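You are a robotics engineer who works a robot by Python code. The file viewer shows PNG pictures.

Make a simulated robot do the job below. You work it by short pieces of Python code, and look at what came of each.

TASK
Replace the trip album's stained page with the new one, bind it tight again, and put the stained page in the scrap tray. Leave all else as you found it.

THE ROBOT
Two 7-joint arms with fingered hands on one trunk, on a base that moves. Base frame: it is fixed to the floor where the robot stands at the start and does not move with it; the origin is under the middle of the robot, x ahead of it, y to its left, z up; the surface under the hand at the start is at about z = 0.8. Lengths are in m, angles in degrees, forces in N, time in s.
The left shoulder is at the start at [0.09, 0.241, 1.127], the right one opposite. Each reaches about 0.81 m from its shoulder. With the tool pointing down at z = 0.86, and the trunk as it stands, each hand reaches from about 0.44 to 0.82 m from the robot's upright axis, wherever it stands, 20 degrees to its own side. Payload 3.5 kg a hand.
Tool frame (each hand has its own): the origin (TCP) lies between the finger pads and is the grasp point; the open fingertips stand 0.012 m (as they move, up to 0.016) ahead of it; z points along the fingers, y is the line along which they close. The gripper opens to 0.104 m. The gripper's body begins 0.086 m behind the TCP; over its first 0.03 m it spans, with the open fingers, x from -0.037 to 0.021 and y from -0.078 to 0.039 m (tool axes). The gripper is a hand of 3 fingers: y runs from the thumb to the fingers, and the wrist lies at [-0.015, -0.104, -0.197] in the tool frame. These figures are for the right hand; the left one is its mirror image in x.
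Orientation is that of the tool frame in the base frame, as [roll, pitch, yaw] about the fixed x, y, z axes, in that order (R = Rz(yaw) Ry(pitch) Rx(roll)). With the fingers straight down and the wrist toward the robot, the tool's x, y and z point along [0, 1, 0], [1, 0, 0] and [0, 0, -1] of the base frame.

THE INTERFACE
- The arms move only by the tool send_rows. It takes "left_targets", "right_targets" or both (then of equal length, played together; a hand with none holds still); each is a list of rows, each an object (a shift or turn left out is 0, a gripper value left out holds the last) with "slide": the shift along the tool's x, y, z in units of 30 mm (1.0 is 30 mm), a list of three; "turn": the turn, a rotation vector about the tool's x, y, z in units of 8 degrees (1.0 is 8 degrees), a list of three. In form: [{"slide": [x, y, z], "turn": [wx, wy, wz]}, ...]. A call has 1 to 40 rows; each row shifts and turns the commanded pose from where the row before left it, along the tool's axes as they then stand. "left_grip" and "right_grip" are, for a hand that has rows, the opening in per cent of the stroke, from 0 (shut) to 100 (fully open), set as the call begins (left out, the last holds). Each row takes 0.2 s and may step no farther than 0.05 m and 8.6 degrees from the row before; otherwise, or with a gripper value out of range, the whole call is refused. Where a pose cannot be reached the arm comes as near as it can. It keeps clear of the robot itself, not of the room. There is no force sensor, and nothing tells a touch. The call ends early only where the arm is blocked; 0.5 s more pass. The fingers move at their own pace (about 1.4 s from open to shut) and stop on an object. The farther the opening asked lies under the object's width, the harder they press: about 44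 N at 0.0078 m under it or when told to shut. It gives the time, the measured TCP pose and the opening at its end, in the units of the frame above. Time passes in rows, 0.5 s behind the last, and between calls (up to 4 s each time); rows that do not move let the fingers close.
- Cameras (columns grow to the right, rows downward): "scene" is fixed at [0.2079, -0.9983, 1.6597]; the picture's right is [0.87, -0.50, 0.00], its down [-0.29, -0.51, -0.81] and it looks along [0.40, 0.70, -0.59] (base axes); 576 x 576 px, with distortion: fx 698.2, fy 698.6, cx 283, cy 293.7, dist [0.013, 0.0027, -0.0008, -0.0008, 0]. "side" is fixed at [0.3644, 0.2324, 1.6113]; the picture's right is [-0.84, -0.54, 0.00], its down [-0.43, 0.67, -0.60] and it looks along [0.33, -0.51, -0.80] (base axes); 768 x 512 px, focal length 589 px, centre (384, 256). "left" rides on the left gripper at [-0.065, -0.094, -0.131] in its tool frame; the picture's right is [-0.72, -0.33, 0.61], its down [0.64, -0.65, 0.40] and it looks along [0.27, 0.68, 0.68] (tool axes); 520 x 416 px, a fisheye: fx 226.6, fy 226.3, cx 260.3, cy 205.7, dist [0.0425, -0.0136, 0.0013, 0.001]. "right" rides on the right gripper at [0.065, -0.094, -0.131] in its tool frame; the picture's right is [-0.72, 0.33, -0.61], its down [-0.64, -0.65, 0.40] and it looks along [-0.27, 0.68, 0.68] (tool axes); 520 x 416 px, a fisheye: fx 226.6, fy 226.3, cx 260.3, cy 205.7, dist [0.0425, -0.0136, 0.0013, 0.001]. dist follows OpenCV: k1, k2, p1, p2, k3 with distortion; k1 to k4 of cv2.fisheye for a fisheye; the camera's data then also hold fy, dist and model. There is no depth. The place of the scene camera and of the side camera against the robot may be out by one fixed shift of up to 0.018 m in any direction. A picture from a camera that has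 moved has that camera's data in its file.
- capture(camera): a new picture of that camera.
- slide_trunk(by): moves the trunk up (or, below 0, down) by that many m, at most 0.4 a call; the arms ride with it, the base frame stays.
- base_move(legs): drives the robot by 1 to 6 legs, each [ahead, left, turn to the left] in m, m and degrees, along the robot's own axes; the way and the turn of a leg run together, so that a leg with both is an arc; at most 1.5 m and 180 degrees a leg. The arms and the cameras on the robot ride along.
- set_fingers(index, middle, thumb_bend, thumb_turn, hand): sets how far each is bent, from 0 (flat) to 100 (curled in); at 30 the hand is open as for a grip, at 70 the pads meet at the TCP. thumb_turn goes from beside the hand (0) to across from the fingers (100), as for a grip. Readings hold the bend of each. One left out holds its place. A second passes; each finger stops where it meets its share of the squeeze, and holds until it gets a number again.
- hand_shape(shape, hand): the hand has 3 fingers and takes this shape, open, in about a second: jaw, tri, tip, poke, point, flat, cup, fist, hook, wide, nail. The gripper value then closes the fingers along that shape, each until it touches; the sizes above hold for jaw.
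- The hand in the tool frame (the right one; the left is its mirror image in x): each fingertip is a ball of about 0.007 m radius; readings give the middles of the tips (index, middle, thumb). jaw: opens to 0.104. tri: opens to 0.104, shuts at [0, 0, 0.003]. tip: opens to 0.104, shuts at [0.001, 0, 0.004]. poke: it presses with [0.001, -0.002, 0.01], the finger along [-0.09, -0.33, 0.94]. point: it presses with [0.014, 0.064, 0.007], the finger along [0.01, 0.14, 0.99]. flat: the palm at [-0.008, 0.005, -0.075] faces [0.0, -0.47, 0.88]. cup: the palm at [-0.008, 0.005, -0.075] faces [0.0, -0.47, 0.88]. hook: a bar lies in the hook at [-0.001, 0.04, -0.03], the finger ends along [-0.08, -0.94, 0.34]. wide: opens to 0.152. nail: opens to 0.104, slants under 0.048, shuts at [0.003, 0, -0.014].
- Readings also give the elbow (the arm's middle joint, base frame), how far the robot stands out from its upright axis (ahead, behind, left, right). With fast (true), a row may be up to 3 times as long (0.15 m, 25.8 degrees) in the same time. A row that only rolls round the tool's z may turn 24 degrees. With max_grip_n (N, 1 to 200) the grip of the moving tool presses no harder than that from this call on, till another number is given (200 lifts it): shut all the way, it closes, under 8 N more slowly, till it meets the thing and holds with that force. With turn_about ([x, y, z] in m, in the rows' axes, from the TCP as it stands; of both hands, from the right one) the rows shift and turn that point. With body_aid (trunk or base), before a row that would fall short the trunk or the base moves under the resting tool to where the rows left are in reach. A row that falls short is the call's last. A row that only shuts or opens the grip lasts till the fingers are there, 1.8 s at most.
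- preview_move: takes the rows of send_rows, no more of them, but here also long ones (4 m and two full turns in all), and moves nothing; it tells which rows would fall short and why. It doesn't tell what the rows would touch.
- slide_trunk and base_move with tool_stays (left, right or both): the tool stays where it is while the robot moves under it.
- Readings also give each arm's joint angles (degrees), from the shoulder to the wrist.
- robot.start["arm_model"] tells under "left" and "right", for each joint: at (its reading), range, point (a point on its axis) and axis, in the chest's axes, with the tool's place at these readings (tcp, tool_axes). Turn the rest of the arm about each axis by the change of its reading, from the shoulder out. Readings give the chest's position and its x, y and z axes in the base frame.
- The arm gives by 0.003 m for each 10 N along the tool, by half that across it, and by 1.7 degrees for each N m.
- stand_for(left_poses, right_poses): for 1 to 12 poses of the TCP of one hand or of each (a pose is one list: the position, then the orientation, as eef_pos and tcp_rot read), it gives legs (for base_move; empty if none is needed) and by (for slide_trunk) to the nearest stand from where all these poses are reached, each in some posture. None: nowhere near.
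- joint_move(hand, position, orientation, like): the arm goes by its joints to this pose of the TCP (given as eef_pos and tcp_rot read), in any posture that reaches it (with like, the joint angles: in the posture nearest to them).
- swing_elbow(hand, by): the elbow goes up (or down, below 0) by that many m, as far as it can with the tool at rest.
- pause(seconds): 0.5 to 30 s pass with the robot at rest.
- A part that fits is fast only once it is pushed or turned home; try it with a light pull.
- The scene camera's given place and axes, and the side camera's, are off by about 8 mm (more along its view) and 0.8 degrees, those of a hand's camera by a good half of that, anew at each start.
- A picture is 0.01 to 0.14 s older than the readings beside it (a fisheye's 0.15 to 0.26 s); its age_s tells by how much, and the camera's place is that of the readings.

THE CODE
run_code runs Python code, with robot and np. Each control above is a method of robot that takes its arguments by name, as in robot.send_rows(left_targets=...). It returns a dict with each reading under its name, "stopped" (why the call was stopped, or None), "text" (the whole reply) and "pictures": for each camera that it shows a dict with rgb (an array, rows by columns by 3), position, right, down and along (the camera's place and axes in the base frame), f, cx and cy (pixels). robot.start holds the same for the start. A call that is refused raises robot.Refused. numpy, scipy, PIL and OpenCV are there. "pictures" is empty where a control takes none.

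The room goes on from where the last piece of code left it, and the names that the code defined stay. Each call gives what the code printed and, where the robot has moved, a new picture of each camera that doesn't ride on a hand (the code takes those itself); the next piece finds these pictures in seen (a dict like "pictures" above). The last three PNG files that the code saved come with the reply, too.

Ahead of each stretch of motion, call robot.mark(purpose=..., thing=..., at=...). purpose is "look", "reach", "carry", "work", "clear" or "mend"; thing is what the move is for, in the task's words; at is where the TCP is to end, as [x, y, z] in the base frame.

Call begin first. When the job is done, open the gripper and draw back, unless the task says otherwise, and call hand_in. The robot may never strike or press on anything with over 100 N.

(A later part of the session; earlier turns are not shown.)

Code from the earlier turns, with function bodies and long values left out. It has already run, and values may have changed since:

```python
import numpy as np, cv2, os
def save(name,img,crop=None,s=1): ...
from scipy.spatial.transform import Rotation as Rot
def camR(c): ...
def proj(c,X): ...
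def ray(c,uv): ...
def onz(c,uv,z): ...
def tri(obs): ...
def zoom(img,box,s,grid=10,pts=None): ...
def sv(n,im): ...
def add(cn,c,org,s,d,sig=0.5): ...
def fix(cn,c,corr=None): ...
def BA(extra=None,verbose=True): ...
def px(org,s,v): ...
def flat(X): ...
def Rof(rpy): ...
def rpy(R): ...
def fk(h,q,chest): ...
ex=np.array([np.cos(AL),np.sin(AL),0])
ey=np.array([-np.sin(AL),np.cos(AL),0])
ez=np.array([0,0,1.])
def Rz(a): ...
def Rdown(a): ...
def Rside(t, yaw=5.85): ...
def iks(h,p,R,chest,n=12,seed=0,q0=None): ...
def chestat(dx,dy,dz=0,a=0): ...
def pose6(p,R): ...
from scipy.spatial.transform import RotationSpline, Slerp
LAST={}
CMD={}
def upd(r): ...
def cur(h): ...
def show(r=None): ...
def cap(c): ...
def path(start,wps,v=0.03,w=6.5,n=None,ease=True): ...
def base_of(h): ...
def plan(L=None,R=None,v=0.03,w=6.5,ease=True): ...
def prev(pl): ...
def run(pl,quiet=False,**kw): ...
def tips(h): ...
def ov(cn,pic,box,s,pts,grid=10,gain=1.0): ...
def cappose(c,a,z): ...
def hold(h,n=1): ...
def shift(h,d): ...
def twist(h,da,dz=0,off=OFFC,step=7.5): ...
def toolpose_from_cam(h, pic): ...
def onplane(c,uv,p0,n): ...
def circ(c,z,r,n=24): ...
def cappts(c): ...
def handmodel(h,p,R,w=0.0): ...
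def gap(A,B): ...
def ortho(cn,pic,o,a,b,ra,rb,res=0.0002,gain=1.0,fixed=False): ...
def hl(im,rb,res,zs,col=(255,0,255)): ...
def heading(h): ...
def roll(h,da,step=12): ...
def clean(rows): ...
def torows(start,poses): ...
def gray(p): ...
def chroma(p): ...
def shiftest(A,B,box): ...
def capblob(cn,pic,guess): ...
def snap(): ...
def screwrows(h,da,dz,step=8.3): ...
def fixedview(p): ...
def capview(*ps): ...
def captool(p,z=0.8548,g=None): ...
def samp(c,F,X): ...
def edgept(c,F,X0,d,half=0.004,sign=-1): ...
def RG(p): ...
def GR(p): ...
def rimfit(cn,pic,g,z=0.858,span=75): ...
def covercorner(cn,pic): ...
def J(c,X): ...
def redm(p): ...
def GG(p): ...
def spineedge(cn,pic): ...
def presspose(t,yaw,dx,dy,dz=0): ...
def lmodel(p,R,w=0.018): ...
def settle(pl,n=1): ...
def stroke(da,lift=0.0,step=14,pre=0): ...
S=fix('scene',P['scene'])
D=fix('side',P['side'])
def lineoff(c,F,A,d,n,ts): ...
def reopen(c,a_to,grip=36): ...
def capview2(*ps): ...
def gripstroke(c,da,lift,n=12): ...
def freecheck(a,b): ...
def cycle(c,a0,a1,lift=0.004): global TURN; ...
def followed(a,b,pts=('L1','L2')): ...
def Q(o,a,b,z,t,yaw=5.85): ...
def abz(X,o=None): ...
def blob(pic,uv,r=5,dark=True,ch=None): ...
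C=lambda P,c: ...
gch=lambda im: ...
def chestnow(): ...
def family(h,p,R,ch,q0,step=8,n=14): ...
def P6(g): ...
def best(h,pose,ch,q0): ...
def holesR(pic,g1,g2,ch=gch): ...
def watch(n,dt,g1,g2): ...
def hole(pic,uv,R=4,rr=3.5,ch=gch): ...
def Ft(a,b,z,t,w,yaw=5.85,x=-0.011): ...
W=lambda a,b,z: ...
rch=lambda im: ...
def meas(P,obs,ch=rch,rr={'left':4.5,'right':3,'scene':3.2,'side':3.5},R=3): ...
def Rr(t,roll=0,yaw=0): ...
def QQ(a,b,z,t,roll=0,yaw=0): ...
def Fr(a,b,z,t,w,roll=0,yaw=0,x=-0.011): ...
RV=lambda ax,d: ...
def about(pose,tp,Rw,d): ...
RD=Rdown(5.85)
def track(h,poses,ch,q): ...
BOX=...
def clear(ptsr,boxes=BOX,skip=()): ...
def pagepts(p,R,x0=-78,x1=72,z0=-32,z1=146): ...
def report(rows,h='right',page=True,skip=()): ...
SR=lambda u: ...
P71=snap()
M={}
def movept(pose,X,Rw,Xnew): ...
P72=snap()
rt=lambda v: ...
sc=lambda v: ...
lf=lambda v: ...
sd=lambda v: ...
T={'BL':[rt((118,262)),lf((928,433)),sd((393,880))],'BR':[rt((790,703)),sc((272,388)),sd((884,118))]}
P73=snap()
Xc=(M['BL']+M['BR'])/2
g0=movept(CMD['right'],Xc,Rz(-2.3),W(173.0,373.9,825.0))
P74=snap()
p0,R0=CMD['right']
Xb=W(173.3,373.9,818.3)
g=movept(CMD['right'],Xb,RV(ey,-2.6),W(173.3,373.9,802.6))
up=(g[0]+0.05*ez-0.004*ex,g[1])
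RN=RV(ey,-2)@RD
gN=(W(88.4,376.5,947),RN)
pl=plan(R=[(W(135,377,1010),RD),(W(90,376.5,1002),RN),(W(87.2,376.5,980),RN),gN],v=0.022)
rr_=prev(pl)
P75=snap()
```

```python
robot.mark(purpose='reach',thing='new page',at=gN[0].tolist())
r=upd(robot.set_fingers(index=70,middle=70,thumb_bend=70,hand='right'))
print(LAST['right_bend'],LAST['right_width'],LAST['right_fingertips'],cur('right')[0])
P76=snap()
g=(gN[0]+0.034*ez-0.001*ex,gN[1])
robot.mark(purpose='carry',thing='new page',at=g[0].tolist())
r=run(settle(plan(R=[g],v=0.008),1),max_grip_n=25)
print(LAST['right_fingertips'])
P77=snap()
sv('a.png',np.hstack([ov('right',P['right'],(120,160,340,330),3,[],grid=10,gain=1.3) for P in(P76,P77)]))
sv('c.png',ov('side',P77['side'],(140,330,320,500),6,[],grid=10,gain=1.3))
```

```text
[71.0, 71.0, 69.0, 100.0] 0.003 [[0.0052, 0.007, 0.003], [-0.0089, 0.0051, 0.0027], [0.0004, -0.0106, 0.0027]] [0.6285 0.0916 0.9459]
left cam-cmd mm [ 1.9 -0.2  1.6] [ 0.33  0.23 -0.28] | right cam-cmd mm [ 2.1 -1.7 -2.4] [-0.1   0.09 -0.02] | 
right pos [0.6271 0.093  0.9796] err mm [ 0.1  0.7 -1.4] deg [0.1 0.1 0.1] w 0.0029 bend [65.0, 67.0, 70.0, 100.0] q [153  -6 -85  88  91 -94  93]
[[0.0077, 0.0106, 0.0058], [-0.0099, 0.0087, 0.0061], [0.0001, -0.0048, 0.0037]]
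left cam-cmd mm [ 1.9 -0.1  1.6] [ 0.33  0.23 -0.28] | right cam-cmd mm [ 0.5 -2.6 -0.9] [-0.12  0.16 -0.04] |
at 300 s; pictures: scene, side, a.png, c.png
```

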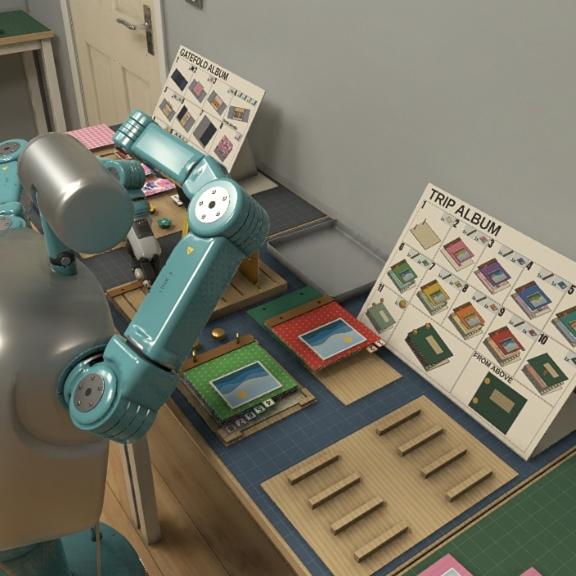

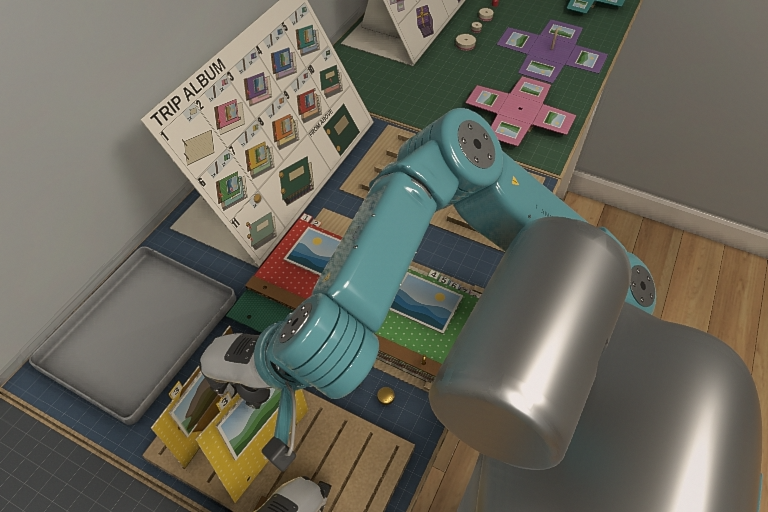

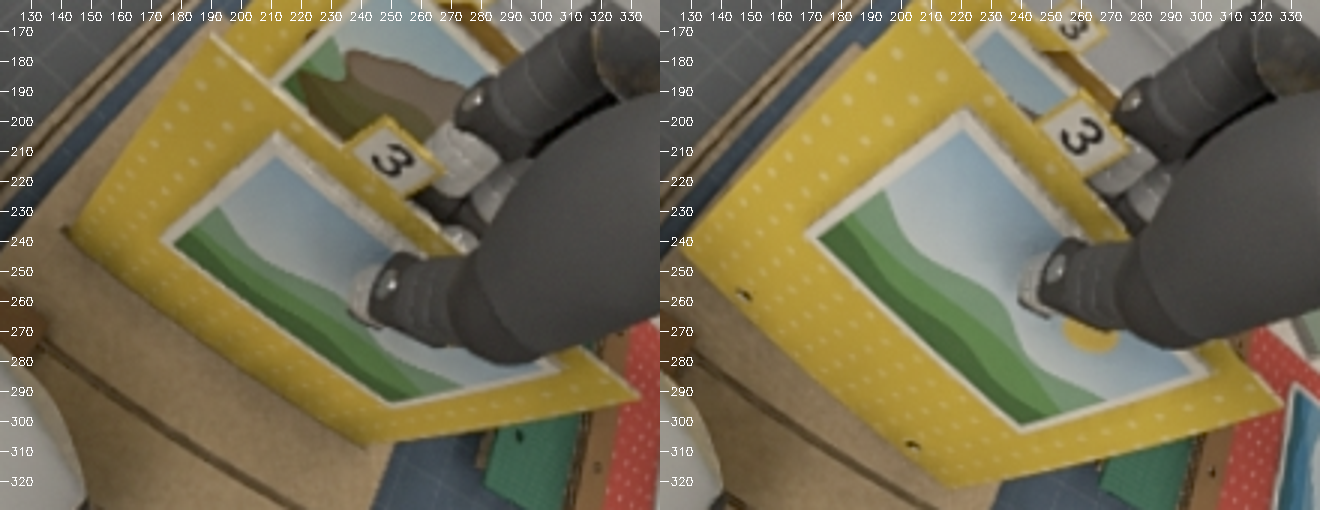

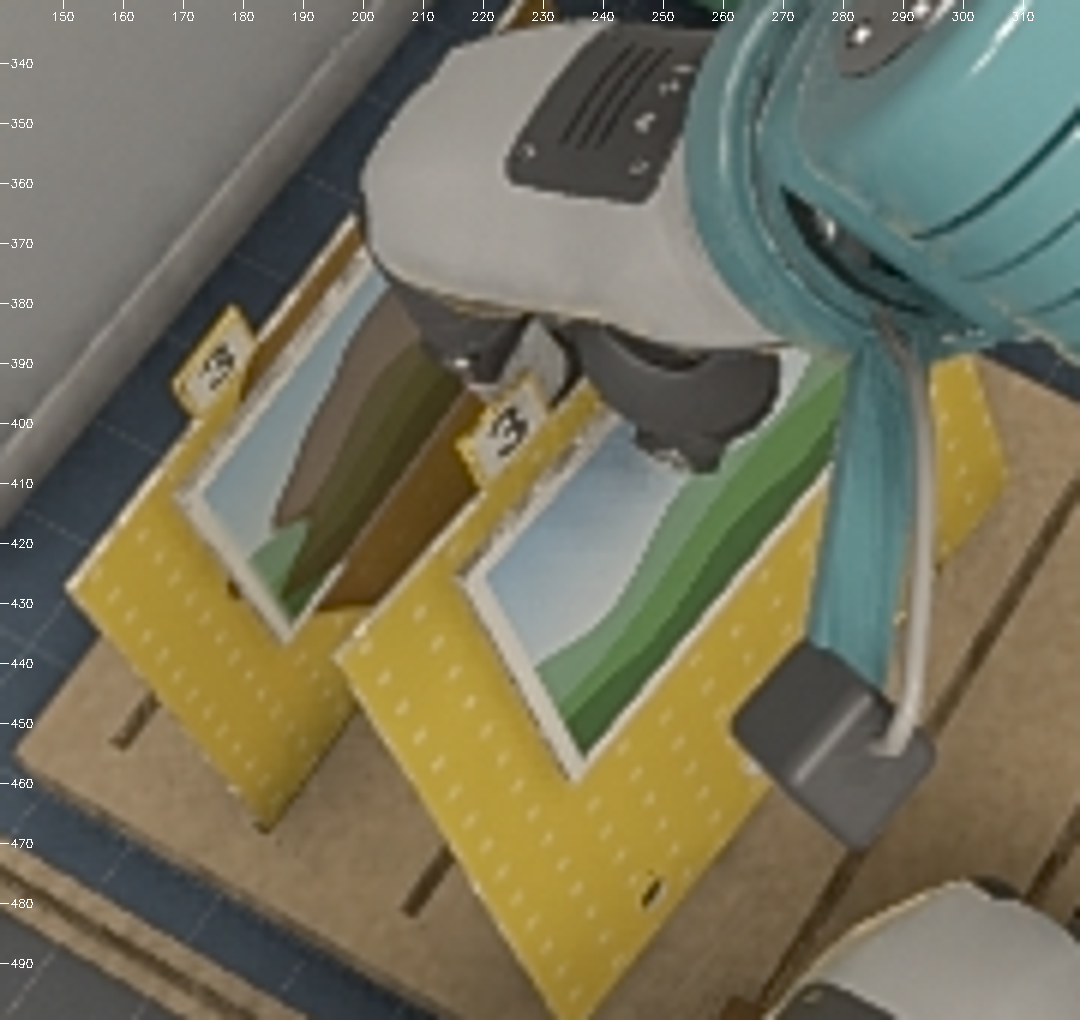

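```python
r=upd(robot.pause(seconds=1.0)); print(LAST['clock'],LAST['right_bend'],LAST['right_fingertips'])
P78=snap()
sv('a.png',np.hstack([ov('right',P['right'],(115,150,335,335),3,[],grid=10,gain=1.3) for P in(P77,P78)]))
sv('b.png',ov('side',P78['side'],(180,370,320,512),7,[],grid=10,gain=1.3))
sv('c.png',ov('left',P78['left'],(100,200,260,380),5,[],grid=20,gain=1.3))
```

```text
300.5 [65.0, 67.0, 70.0, 100.0] [[0.0077, 0.0106, 0.0058], [-0.0099, 0.0087, 0.0061], [0.0001, -0.0048, 0.0037]]
left cam-cmd mm [ 1.9 -0.2  1.6] [ 0.33  0.23 -0.28] | right cam-cmd mm [ 0.6 -2.6 -1.2] [-0.13  0.14 -0.06] |
at 301 s; pictures: scene, side, a.png, b.png, c.png
```

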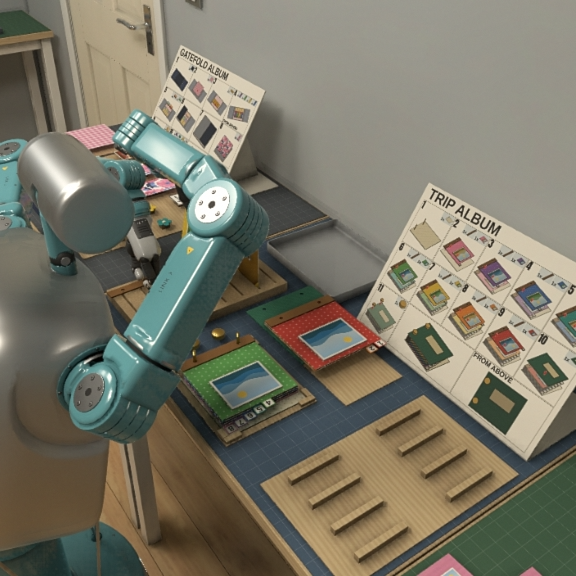

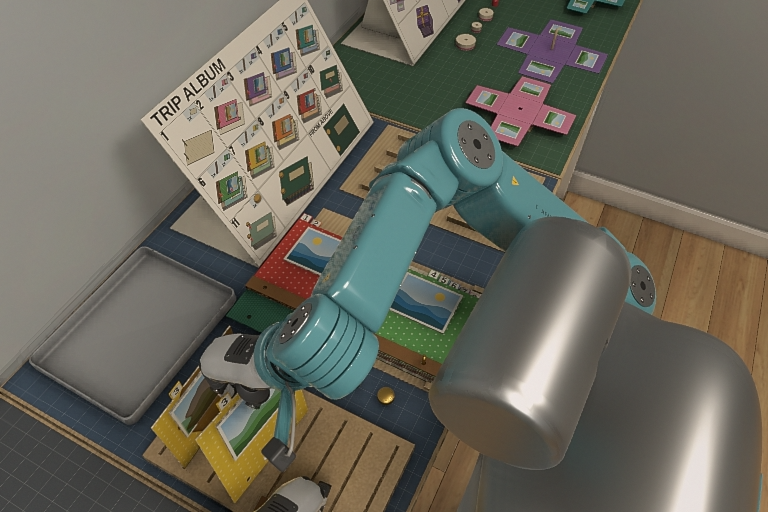

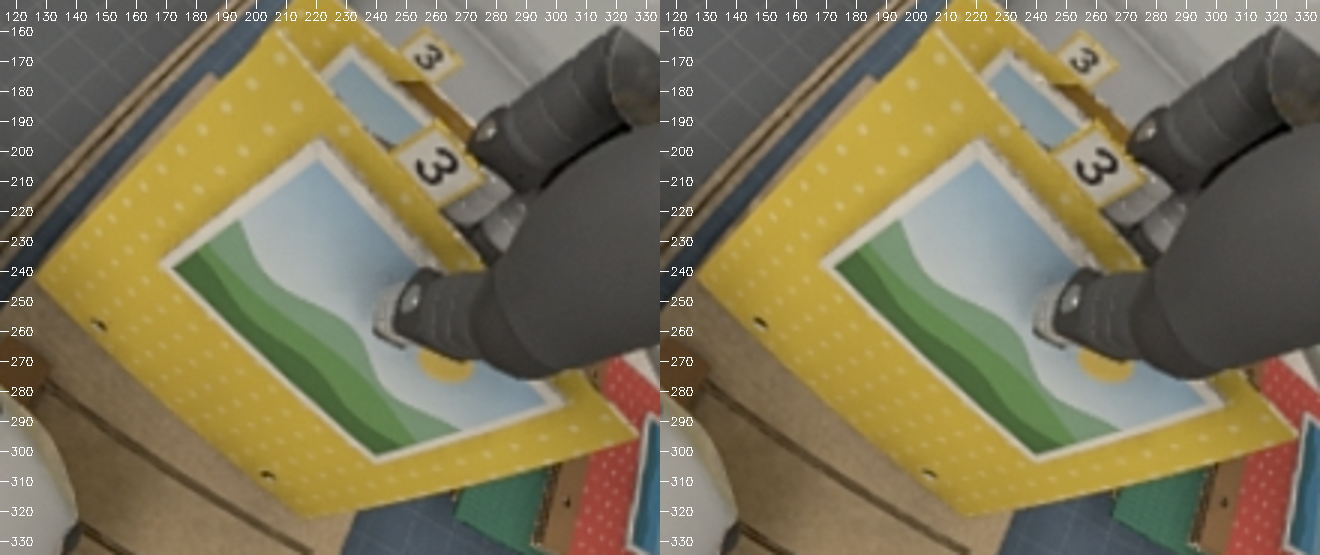

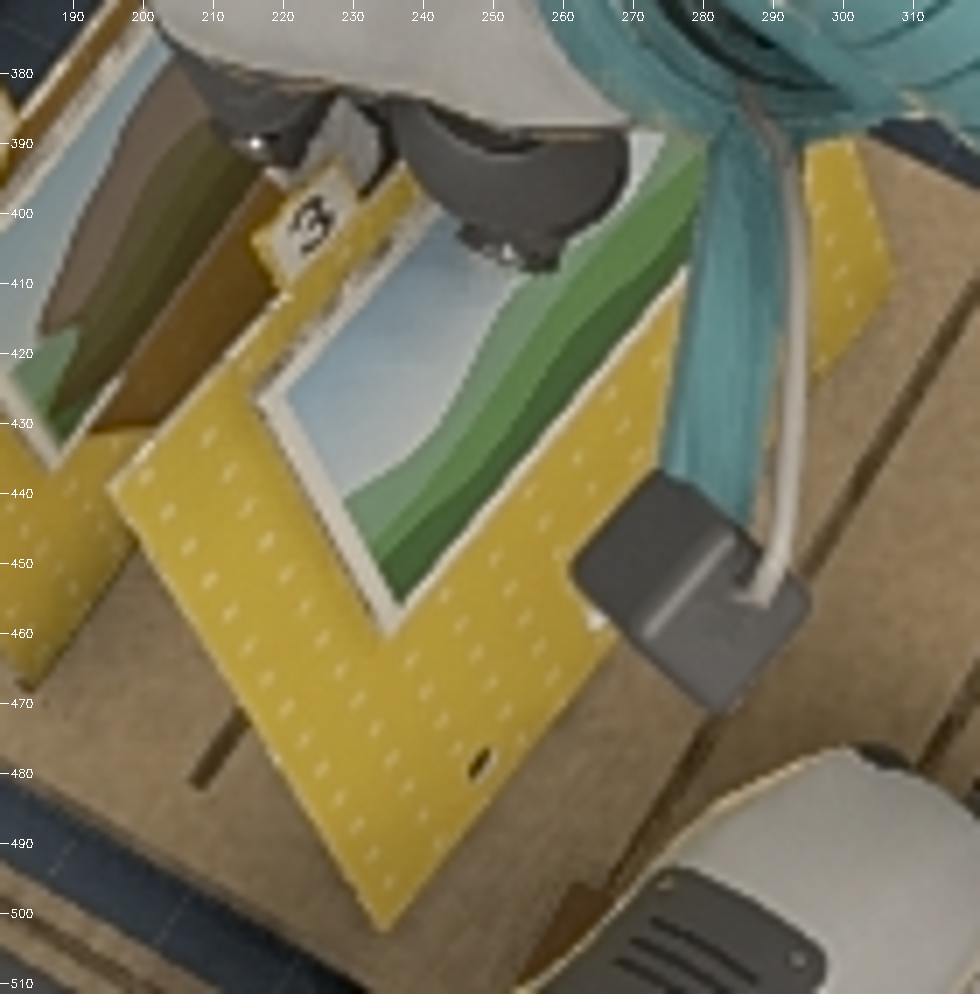

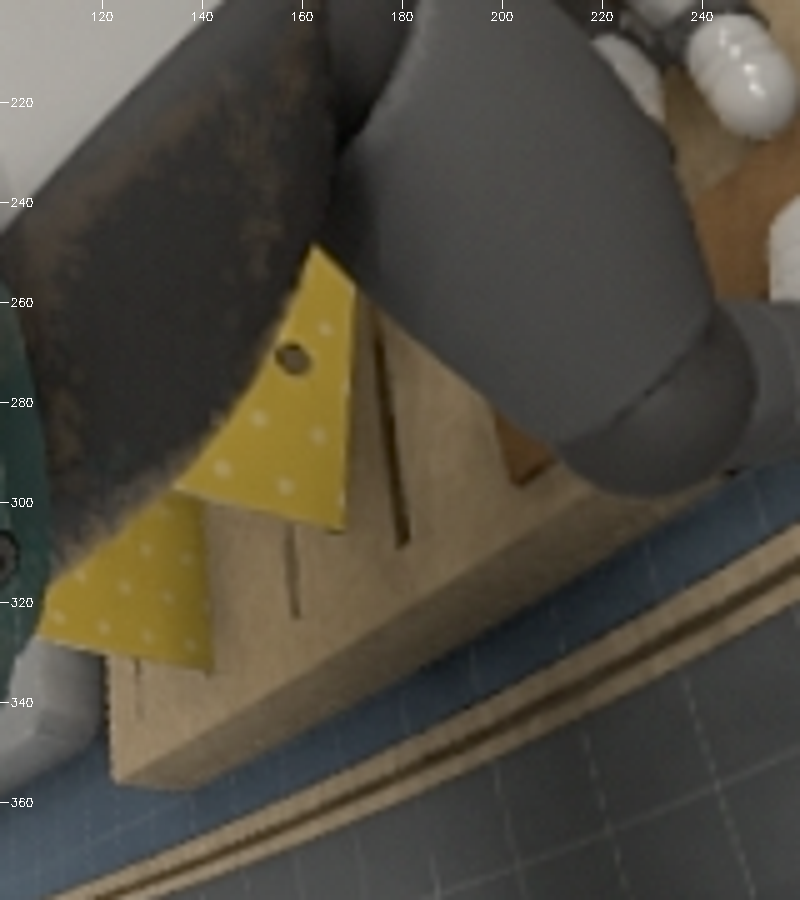

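```python
from scipy.optimize import least_squares
PM={'BL':(75,11.5,0),'BR':(-75,11.5,0),'TL':(75,-151,0),'TR':(-75,-151,0),'hF':(45,0,0),'hN':(-45,0,0),'pTL':(52,-140.4,3),'pBL':(52,-66,3),'pBR':(-52,-66,3),'pTR':(-52,-140.4,3)}
def fitpose(obs,o0,R0,model=PM,verbose=True):
    # obs: list of (cam,name,uv); pose: origin o, axes R (u,v,n)
    def f(x):
        R=Rot.from_rotvec(x[3:]).as_matrix()@R0; o=o0+x[:3]
        return np.concatenate([proj(c,o+R@(np.array(model[n])/1000))[0]-np.array(uv) for c,n,uv in obs])
    s=least_squares(f,np.zeros(6),x_scale=[1e-3]*3+[1e-2]*3,loss='soft_l1')
    if verbose: print([(n,np.round(e,1).tolist()) for (c,n,uv),e in zip(obs,f(s.x).reshape(-1,2))])
    return o0+s.x[:3],Rot.from_rotvec(s.x[3:]).as_matrix()@R0
cr,cs,cl=C(P78,'right'),C(P78,'side'),C(P78,'left')
h=lambda *v: np.array(v)-0.5
obs=[(cr,'BL',h(127,241)),(cr,'BR',h(217,321.5)),(cr,'TL',h(208,159)),(cr,'TR',h(326.5,295)),(cr,'hF',h(147.8,257.7)),(cr,'hN',h(204.3,307.8)),(cr,'pTL',h(220.5,196.5)),(cr,'pBL',h(168,238)),(cr,'pBR',h(240,303.5)),(cr,'pTR',h(303,284)),
(cs,'BL',h(234.4,503)),(cs,'TL',h(194.7,439)),(cs,'BR',h(306.7,409)),(cs,'hF',h(248.2,478.6)),(cs,'pTL',h(216,426.5)),(cs,'pBL',h(235,460.5)),(cl,'BL',h(168.8,306)),(cl,'hF',h(158.2,271.2))]
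pT,RT=CMD['right']
TP=np.array([[1,0,0],[0,0,-1],[0,1,0.]])  # page axes in tool frame: u=x, v=z, n=-y
o,Rp=fitpose(obs,pT+RT@[0,0,0.134],RT@TP)
print(abz(o)); oT=RT.T@(o-pT); RpT=RT.T@Rp; print(np.round(oT*1000,1),np.round(np.degrees(Rot.from_matrix(RpT@TP.T).as_rotvec()),1))
sv('a.png',np.hstack([ov('scene',P71['scene'],(215,320,255,360),14,[],grid=5,gain=1.3),ov('scene',P78['scene'],(175,335,215,375),14,[],grid=5,gain=1.3)]))
sv('b.png',np.hstack([ov('side',P74['side'],(350,315,390,355),14,[],grid=5,gain=1.3),ov('side',P74['side'],(403,340,443,380),14,[],grid=5,gain=1.3)]))
sv('c.png',ov('left',P78['left'],(150,60,260,160),9,[],grid=5,gain=1.3))
```

```text
[('BL', [0.1, -0.3]), ('BR', [-2.0, -0.8]), ('TL', [0.3, -0.6]), ('TR', [0.9, -0.5]), ('hF', [0.8, -1.3]), ('hN', [-0.8, -1.6]), ('pTL', [-1.7, -3.1]), ('pBL', [0.7, -5.5]), ('pBR', [2.9, -0.6]), ('pTR', [0.1, 1.6]), ('BL', [1.7, -0.5]), ('TL', [3.9, -0.8]), ('BR', [2.9, 1.5]), ('hF', [1.9, -0.2]), ('pTL', [2.6, 1.0]), ('pBL', [0.3, -0.9]), ('BL', [1.1, -0.1]), ('hF', [1.4, 0.5])]
[[ 73.9 382.2 849.1]]
[  5.7 -18.1 131.3] [9.8 4.8 5.6]
at 301 s; pictures: a.png, b.png, c.png
```

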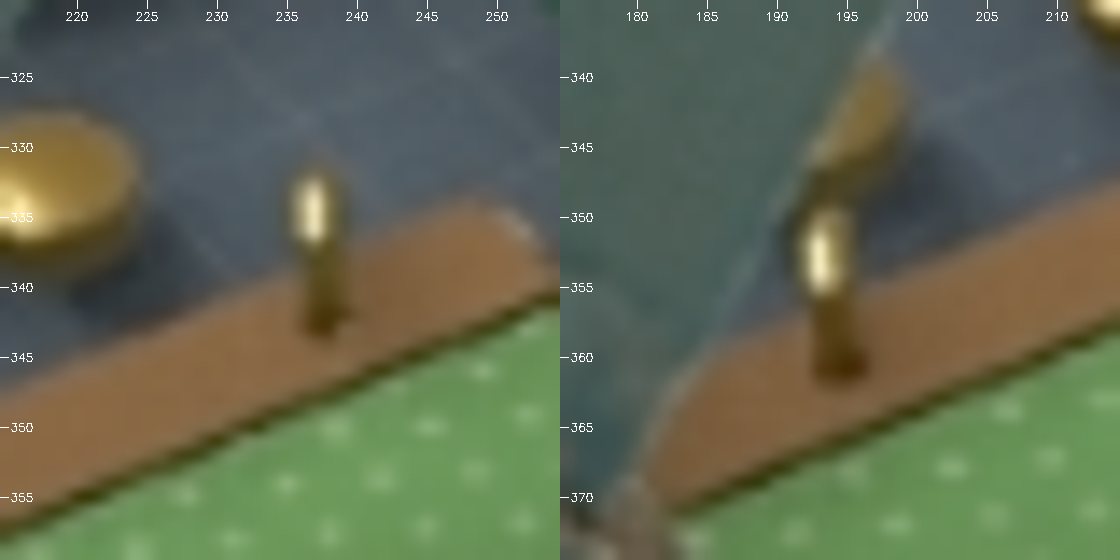

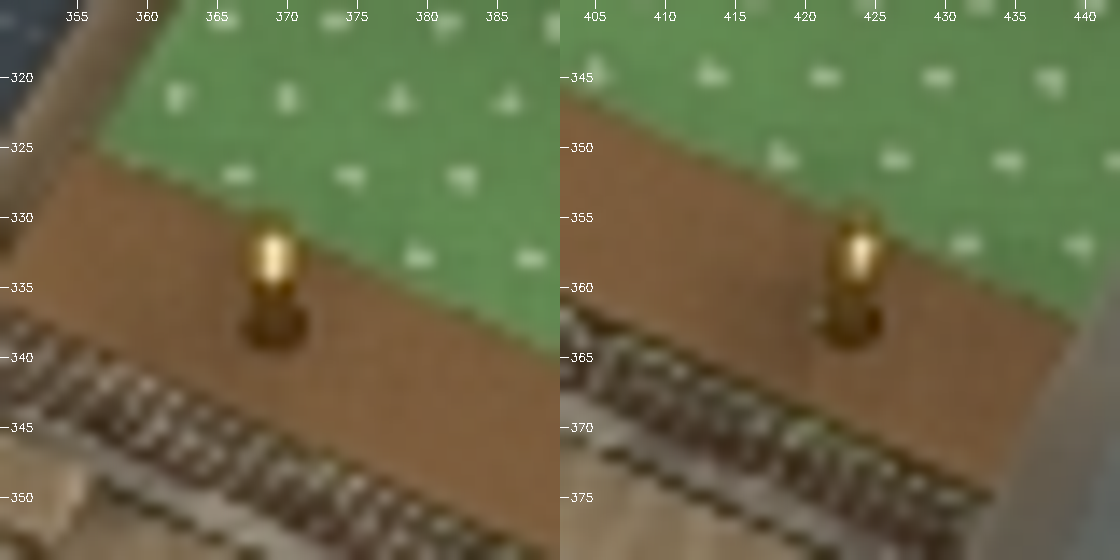

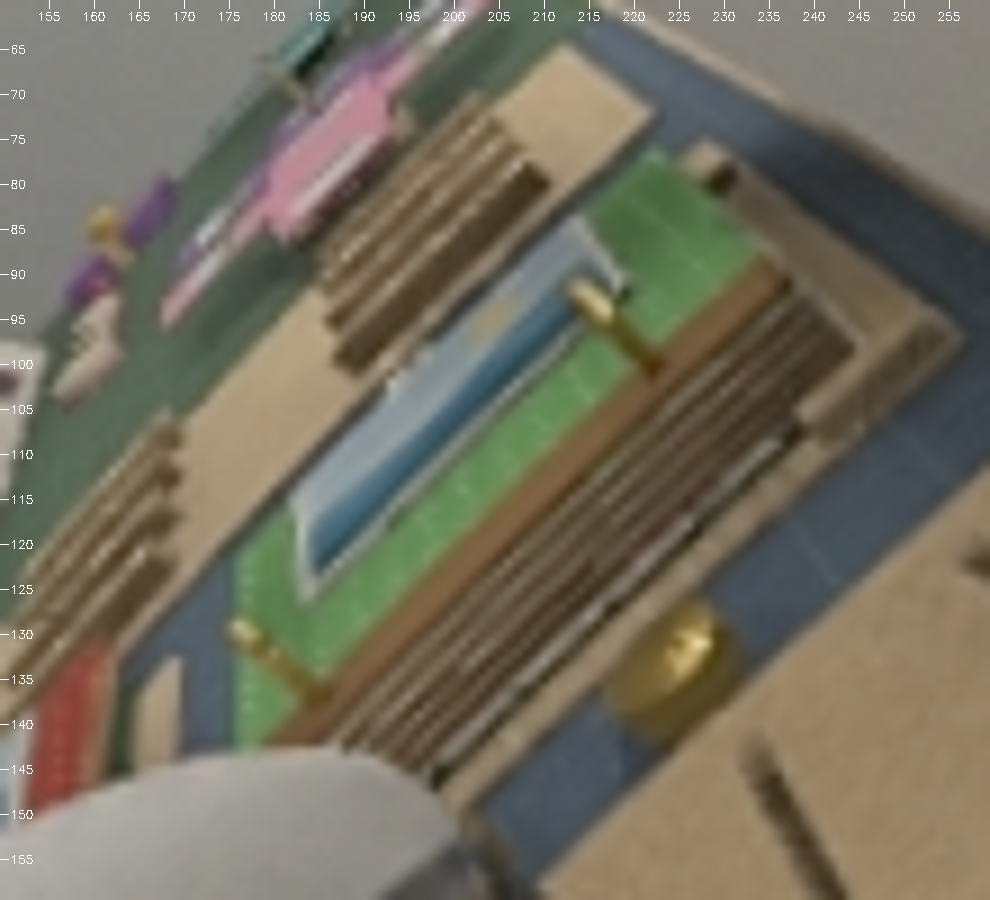

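```python
hh=lambda *v: np.array(v,float)-0.5
pF,res=tri([(S,hh(237.8,342.2)),(D,hh(369.2,337.6)),(C(P78,'left'),hh(184.8,136.8))]); print(abz(pF),res)
pN,res=tri([(S,hh(194.4,360.5)),(D,hh(423.3,362.6)),(C(P78,'left'),hh(222.3,100.2))]); print(abz(pN),res)
A0=np.c_[ex,ey,ez]
def handfor(o,Rp,oT,RpT):
    R=Rp@RpT.T; return (o-R@oT,R)
def pageR(pitch,roll=0,yaw=0): return Rz(yaw)@RV(ey,roll)@RV(ex,-pitch)@A0
def pagepts2(p,R,oT,RpT):
    G=np.array([[u,v,0] for u in np.linspace(-75,75,9) for v in np.linspace(-166,12,9)])/1000
    return p+(oT+G@RpT.T)@R.T,np.zeros(len(G))
gA=handfor(W(-1.5,169,880),pageR(1),oT,RpT); print(abz(gA[0]),rpy(gA[1]))
BOX['newpage']=(165,176,295,451,980); BOX['lefthand']=(-92,64,425,455,828)
R1=CMD['right'][1]; sl2=Slerp([0,1],Rot.from_matrix([R1,gA[1]])); S2=lambda u: sl2(u).as_matrix()
wp=[(W(92,335,1002),S2(0.0)),(W(92,240,1030),S2(0.06)),(W(70,150,1030),S2(0.3)),(W(35,85,990),S2(0.62)),(gA[0]+0.028*ez+0.004*ey,S2(0.93)),gA]
pl=plan(R=wp,v=0.035,w=7)
for g_ in pl['right']:
    c=clear(pagepts2(*g_,oT,RpT)); k=min(c,key=c.get); c2=clear(handmodel('right',*g_),skip=('album',)); print(k[:4],round(c[k]),round(min(c2.values())),end=' | ')
print(min(gap(handmodel('right',*g_),handmodel('left',*CMD['left'])) for g_ in pl['right']))
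rr_=prev(pl)
if 'every row' in rr_['text'] and min(min(clear(pagepts2(*g_,oT,RpT)).values()) for g_ in pl['right'][1:])>10:
    robot.mark(purpose='carry',thing='new page',at=gA[0].tolist())
    r=run(settle(pl,1))
    P79=snap(); print(P79['tips']['right'])
    sv('a.png',ov('right',P79['right'],(110,140,360,370),4,[],grid=10,gain=1.4))
    sv('b.png',np.vstack([zoom(P79['scene']['rgb'],(165,305,275,375),9),ov('left',P79['left'],(145,60,255,145),9,[],grid=10,gain=1.3)]))
    sv('c.png',zoom(P79['side']['rgb'],(330,230,490,400),6))
```

```text
[[ 44.3 167.8 830.2]] [[0.5, -0.4], [0.6, 0.3], [0.1, 0.1]]
[[-46.1 168.3 829.8]] [[0.4, -0.2], [0.5, 0.3], [0.0, 0.1]]
[[  4.5  36.7 886.9]] [-101.0421   -5.0625   11.2199]
bloc 18 50 | bloc 33 54 | albu 44 60 | albu 22 71 | albu 20 86 | albu 20 103 | albu 21 123 | albu 24 143 | albu 28 161 | albu 32 173 | albu 34 170 | albu 35 162 | albu 35 154 | albu 36 146 | albu 37 136 | albu 39 127 | albu 39 118 | albu 38 108 | albu 36 98 | albu 33 79 | albu 26 59 | albu 22 48 | 0.0969671829912878
22 rows: every row is in reach
right fingertips at the last pose, as now bent (base frame): [[0.587, -0.25, 0.874], [0.57, -0.253, 0.875], [0.579, -0.251, 0.89]]
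right pos [ 0.579  -0.2563  0.8856] err mm [-0.2 -2.1 -1.3] deg [0.1 0.3 0.3] w 0.0029 bend [65.0, 67.0, 70.0, 100.0] q [125  94 -86 130 133 -77 119]
left cam-cmd mm [ 1.9 -0.1  1.6] [ 0.31  0.23 -0.25] | right cam-cmd mm [ 1.2 -2.2 -1.7] [-0.07  0.29  0.37] | 
[[ 0.0077  0.0106  0.0058]
 [-0.0099  0.0087  0.0061]
 [ 0.0001 -0.0048  0.0037]]
at 305 s; pictures: scene, side, a.png, b.png, c.png
```

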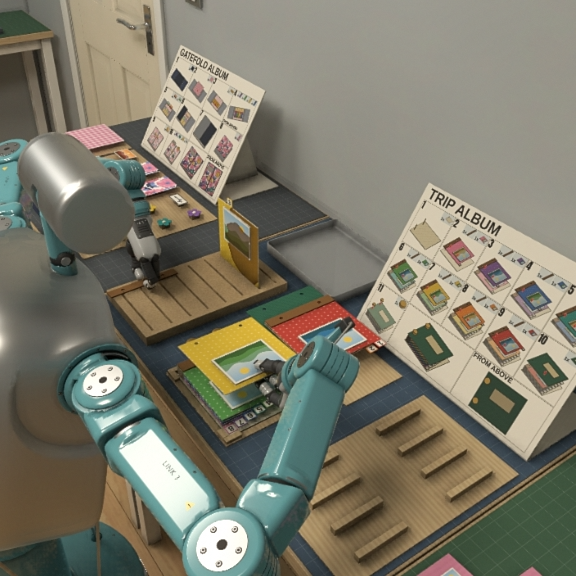

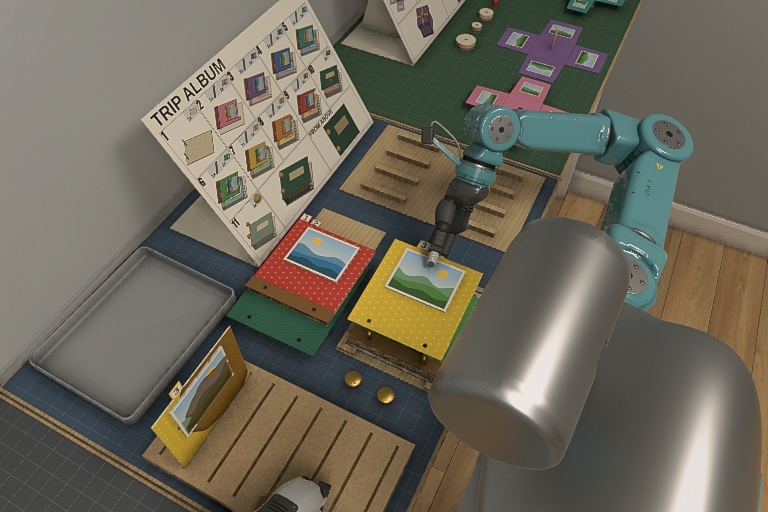

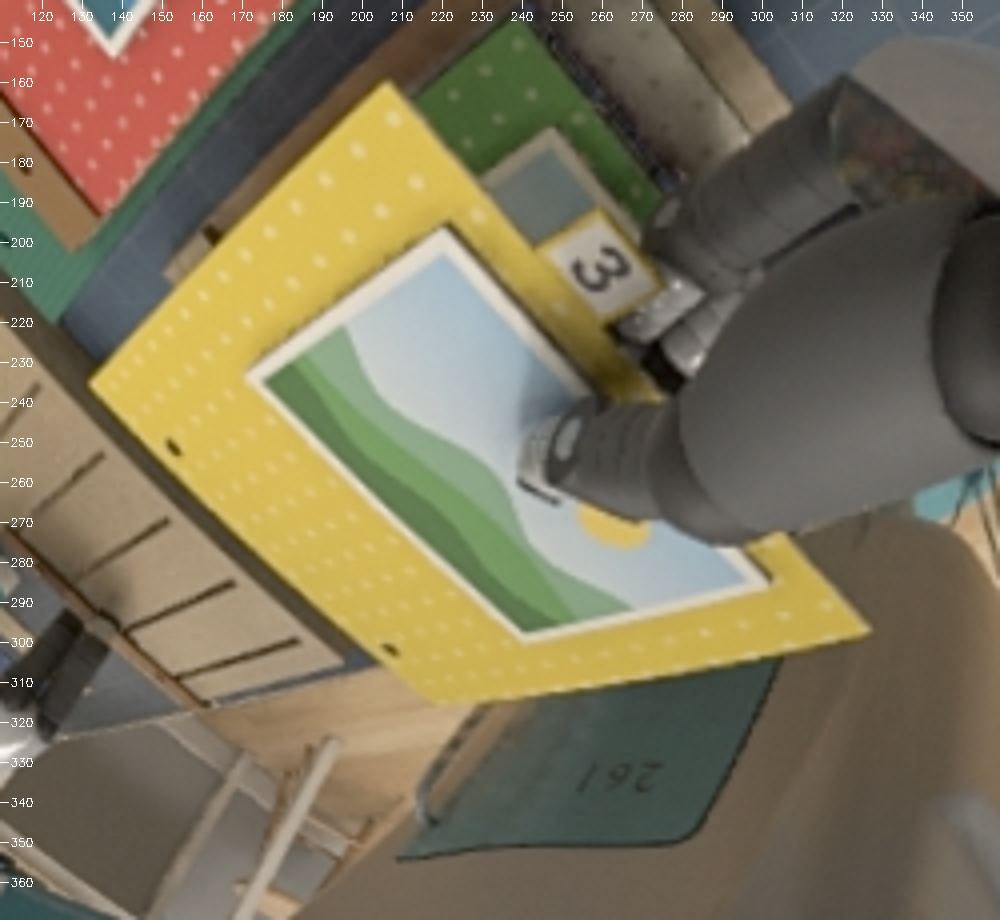

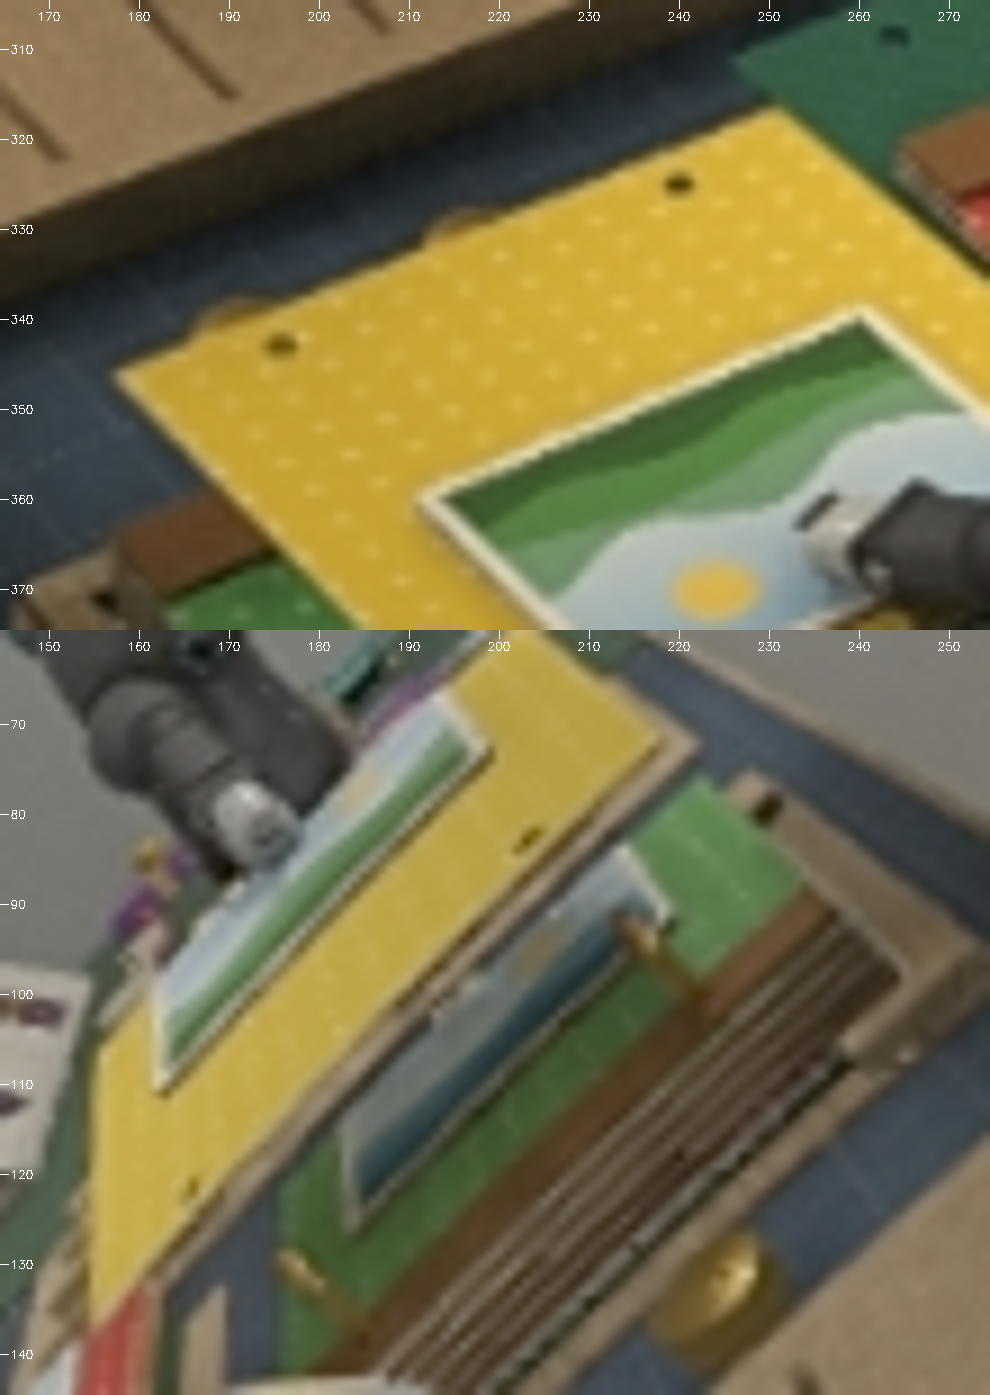

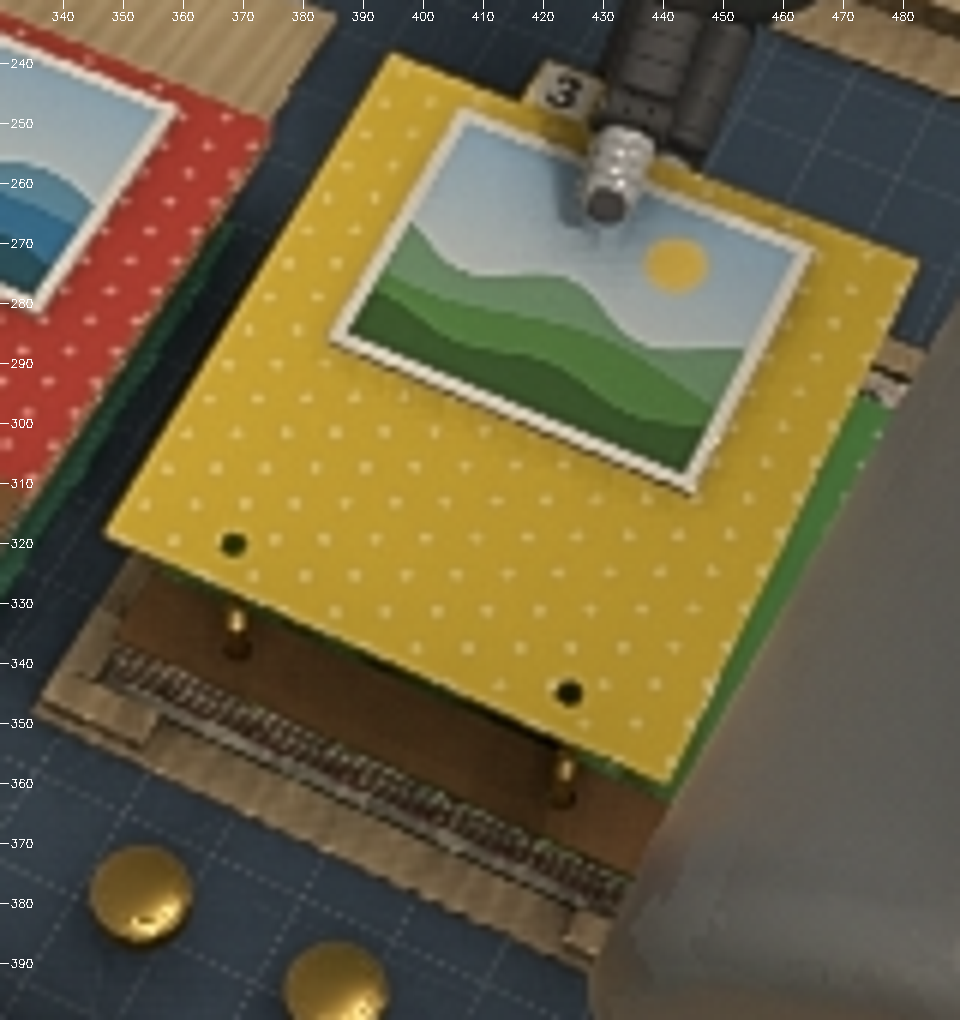

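```python
def meas2(P,guess,ch=rch,cams=('scene','side','left'),R=2,rr={'left':3,'right':3,'scene':3.2,'side':3.5}):
    o=[(C(P,c),hole(P[c],proj(C(P,c),guess)[0],R=R,rr=rr[c],ch=ch)) for c in cams]; X,res=tri(o); print(abz(X),res,[np.round(x[1],1).tolist() for x in o]); return X
hN=meas(P79,[('scene',(195.3,342.5)),('side',(424,344.5)),('left',(202.7,82.5))],rr={'left':3,'right':3,'scene':3.2,'side':3.5},R=1)
hF=meas(P79,[('scene',(239.5,324.5)),('side',(368,319.7)),('left',(165.3,121.2))],rr={'left':3,'right':3,'scene':3.2,'side':3.5},R=1)
tF,res=tri([(S,hh(236.6,330.3)),(D,hh(368.9,329.5)),(C(P78,'left'),hh(175.4,128.4))]); print('tipF',abz(tF),res)
tN,res=tri([(D,hh(423.9,354.4)),(C(P78,'left'),hh(212.6,90.6))]); print('tipN',abz(tN),res)
POST={'N':np.array([-46.0,168.3]),'F':np.array([44.2,168.0])}
def align(pose,hN,hF,z,dpitch=0,off=(0,0)):
    d=hF-hN; d/=np.linalg.norm(d); t=W(*POST['F'],0)-W(*POST['N'],0); t/=np.linalg.norm(t)
    Rw=Rot.align_vectors([t],[d])[0].as_matrix(); Rw=RV(t,-dpitch)@Rw
    m=(POST['N']+POST['F'])/2+np.array(off)
    print('turn',np.round(np.degrees(Rot.from_matrix(Rw).as_rotvec())@A0,2),'shift',abz(W(*m,z))[0]-abz((hN+hF)/2)[0])
    return movept(pose,(hN+hF)/2,Rw,W(*m,z))
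pit=np.degrees(np.arcsin((cur('right')[0][2]-0.003-(hN+hF)[2]/2)/0.131)); print('pitch',pit)
g=align(CMD['right'],hN,hF,860,dpitch=0)
print(abz(g[0]),rpy(g[1]))
robot.mark(purpose='carry',thing='new page',at=g[0].tolist())
r=run(settle(plan(R=[g],v=0.004,w=1),1))
P80=snap()
hN=meas2(P80,W(*POST['N'],860)); hF=meas2(P80,W(*POST['F'],860))
sv('b.png',np.vstack([zoom(P80['scene']['rgb'],(165,305,275,375),9),ov('left',P80['left'],(145,60,255,145),9,[],grid=10,gain=1.3)]))
sv('c.png',zoom(P80['side']['rgb'],(340,305,450,385),9))
```

```text
[[-43.4 163.1 871.4]] [[-0.2, -0.0], [0.4, 0.0], [-0.3, 0.3]] [[195.7, 342.9], [424.5, 345.1], [203.5, 83.0]]
[[ 46.6 163.  871.5]] [[-0.1, -0.1], [0.6, -0.1], [-0.2, 0.5]] [[239.7, 324.8], [368.5, 320.3], [165.9, 121.6]]
tipF [[ 43.5 169.6 855.4]] [[0.4, 0.5], [0.6, 1.1], [-1.1, -0.1]]
tipN [[-45.3 167.7 853.7]] [[0.5, 0.3], [-0.4, 0.3]]
pitch 4.873980840887475
turn [ 0.    0.05 -0.14] shift [ -2.5   5.2 -11.5]
[[  1.7  41.8 875.4]] [-101.0374   -5.0134   11.0772]
right pos [ 0.5778 -0.2501  0.8744] err mm [ 1.9 -0.7 -1. ] deg [-0.2  0.1  0.5] w 0.0029 bend [65.0, 67.0, 70.0, 100.0] q [124  94 -87 132 132 -74 119]
left cam-cmd mm [ 1.9 -0.2  1.6] [ 0.33  0.22 -0.26] | right cam-cmd mm [ 1.  -3.2 -1.8] [-0.23  0.25  0.45] | 
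[[-45.6 169.  860.6]] [[0.1, -0.2], [0.2, -0.1], [0.2, 0.1]] [[193.1, 346.5], [423.8, 352.7], [208.9, 87.4]]
[[ 45.6 169.6 856.1]] [[0.3, 1.1], [-0.5, 1.4], [-1.3, -0.9]] [[237.1, 328.5], [368.2, 327.9], [174.0, 129.3]]
at 306 s; pictures: scene, side, b.png, c.png
```

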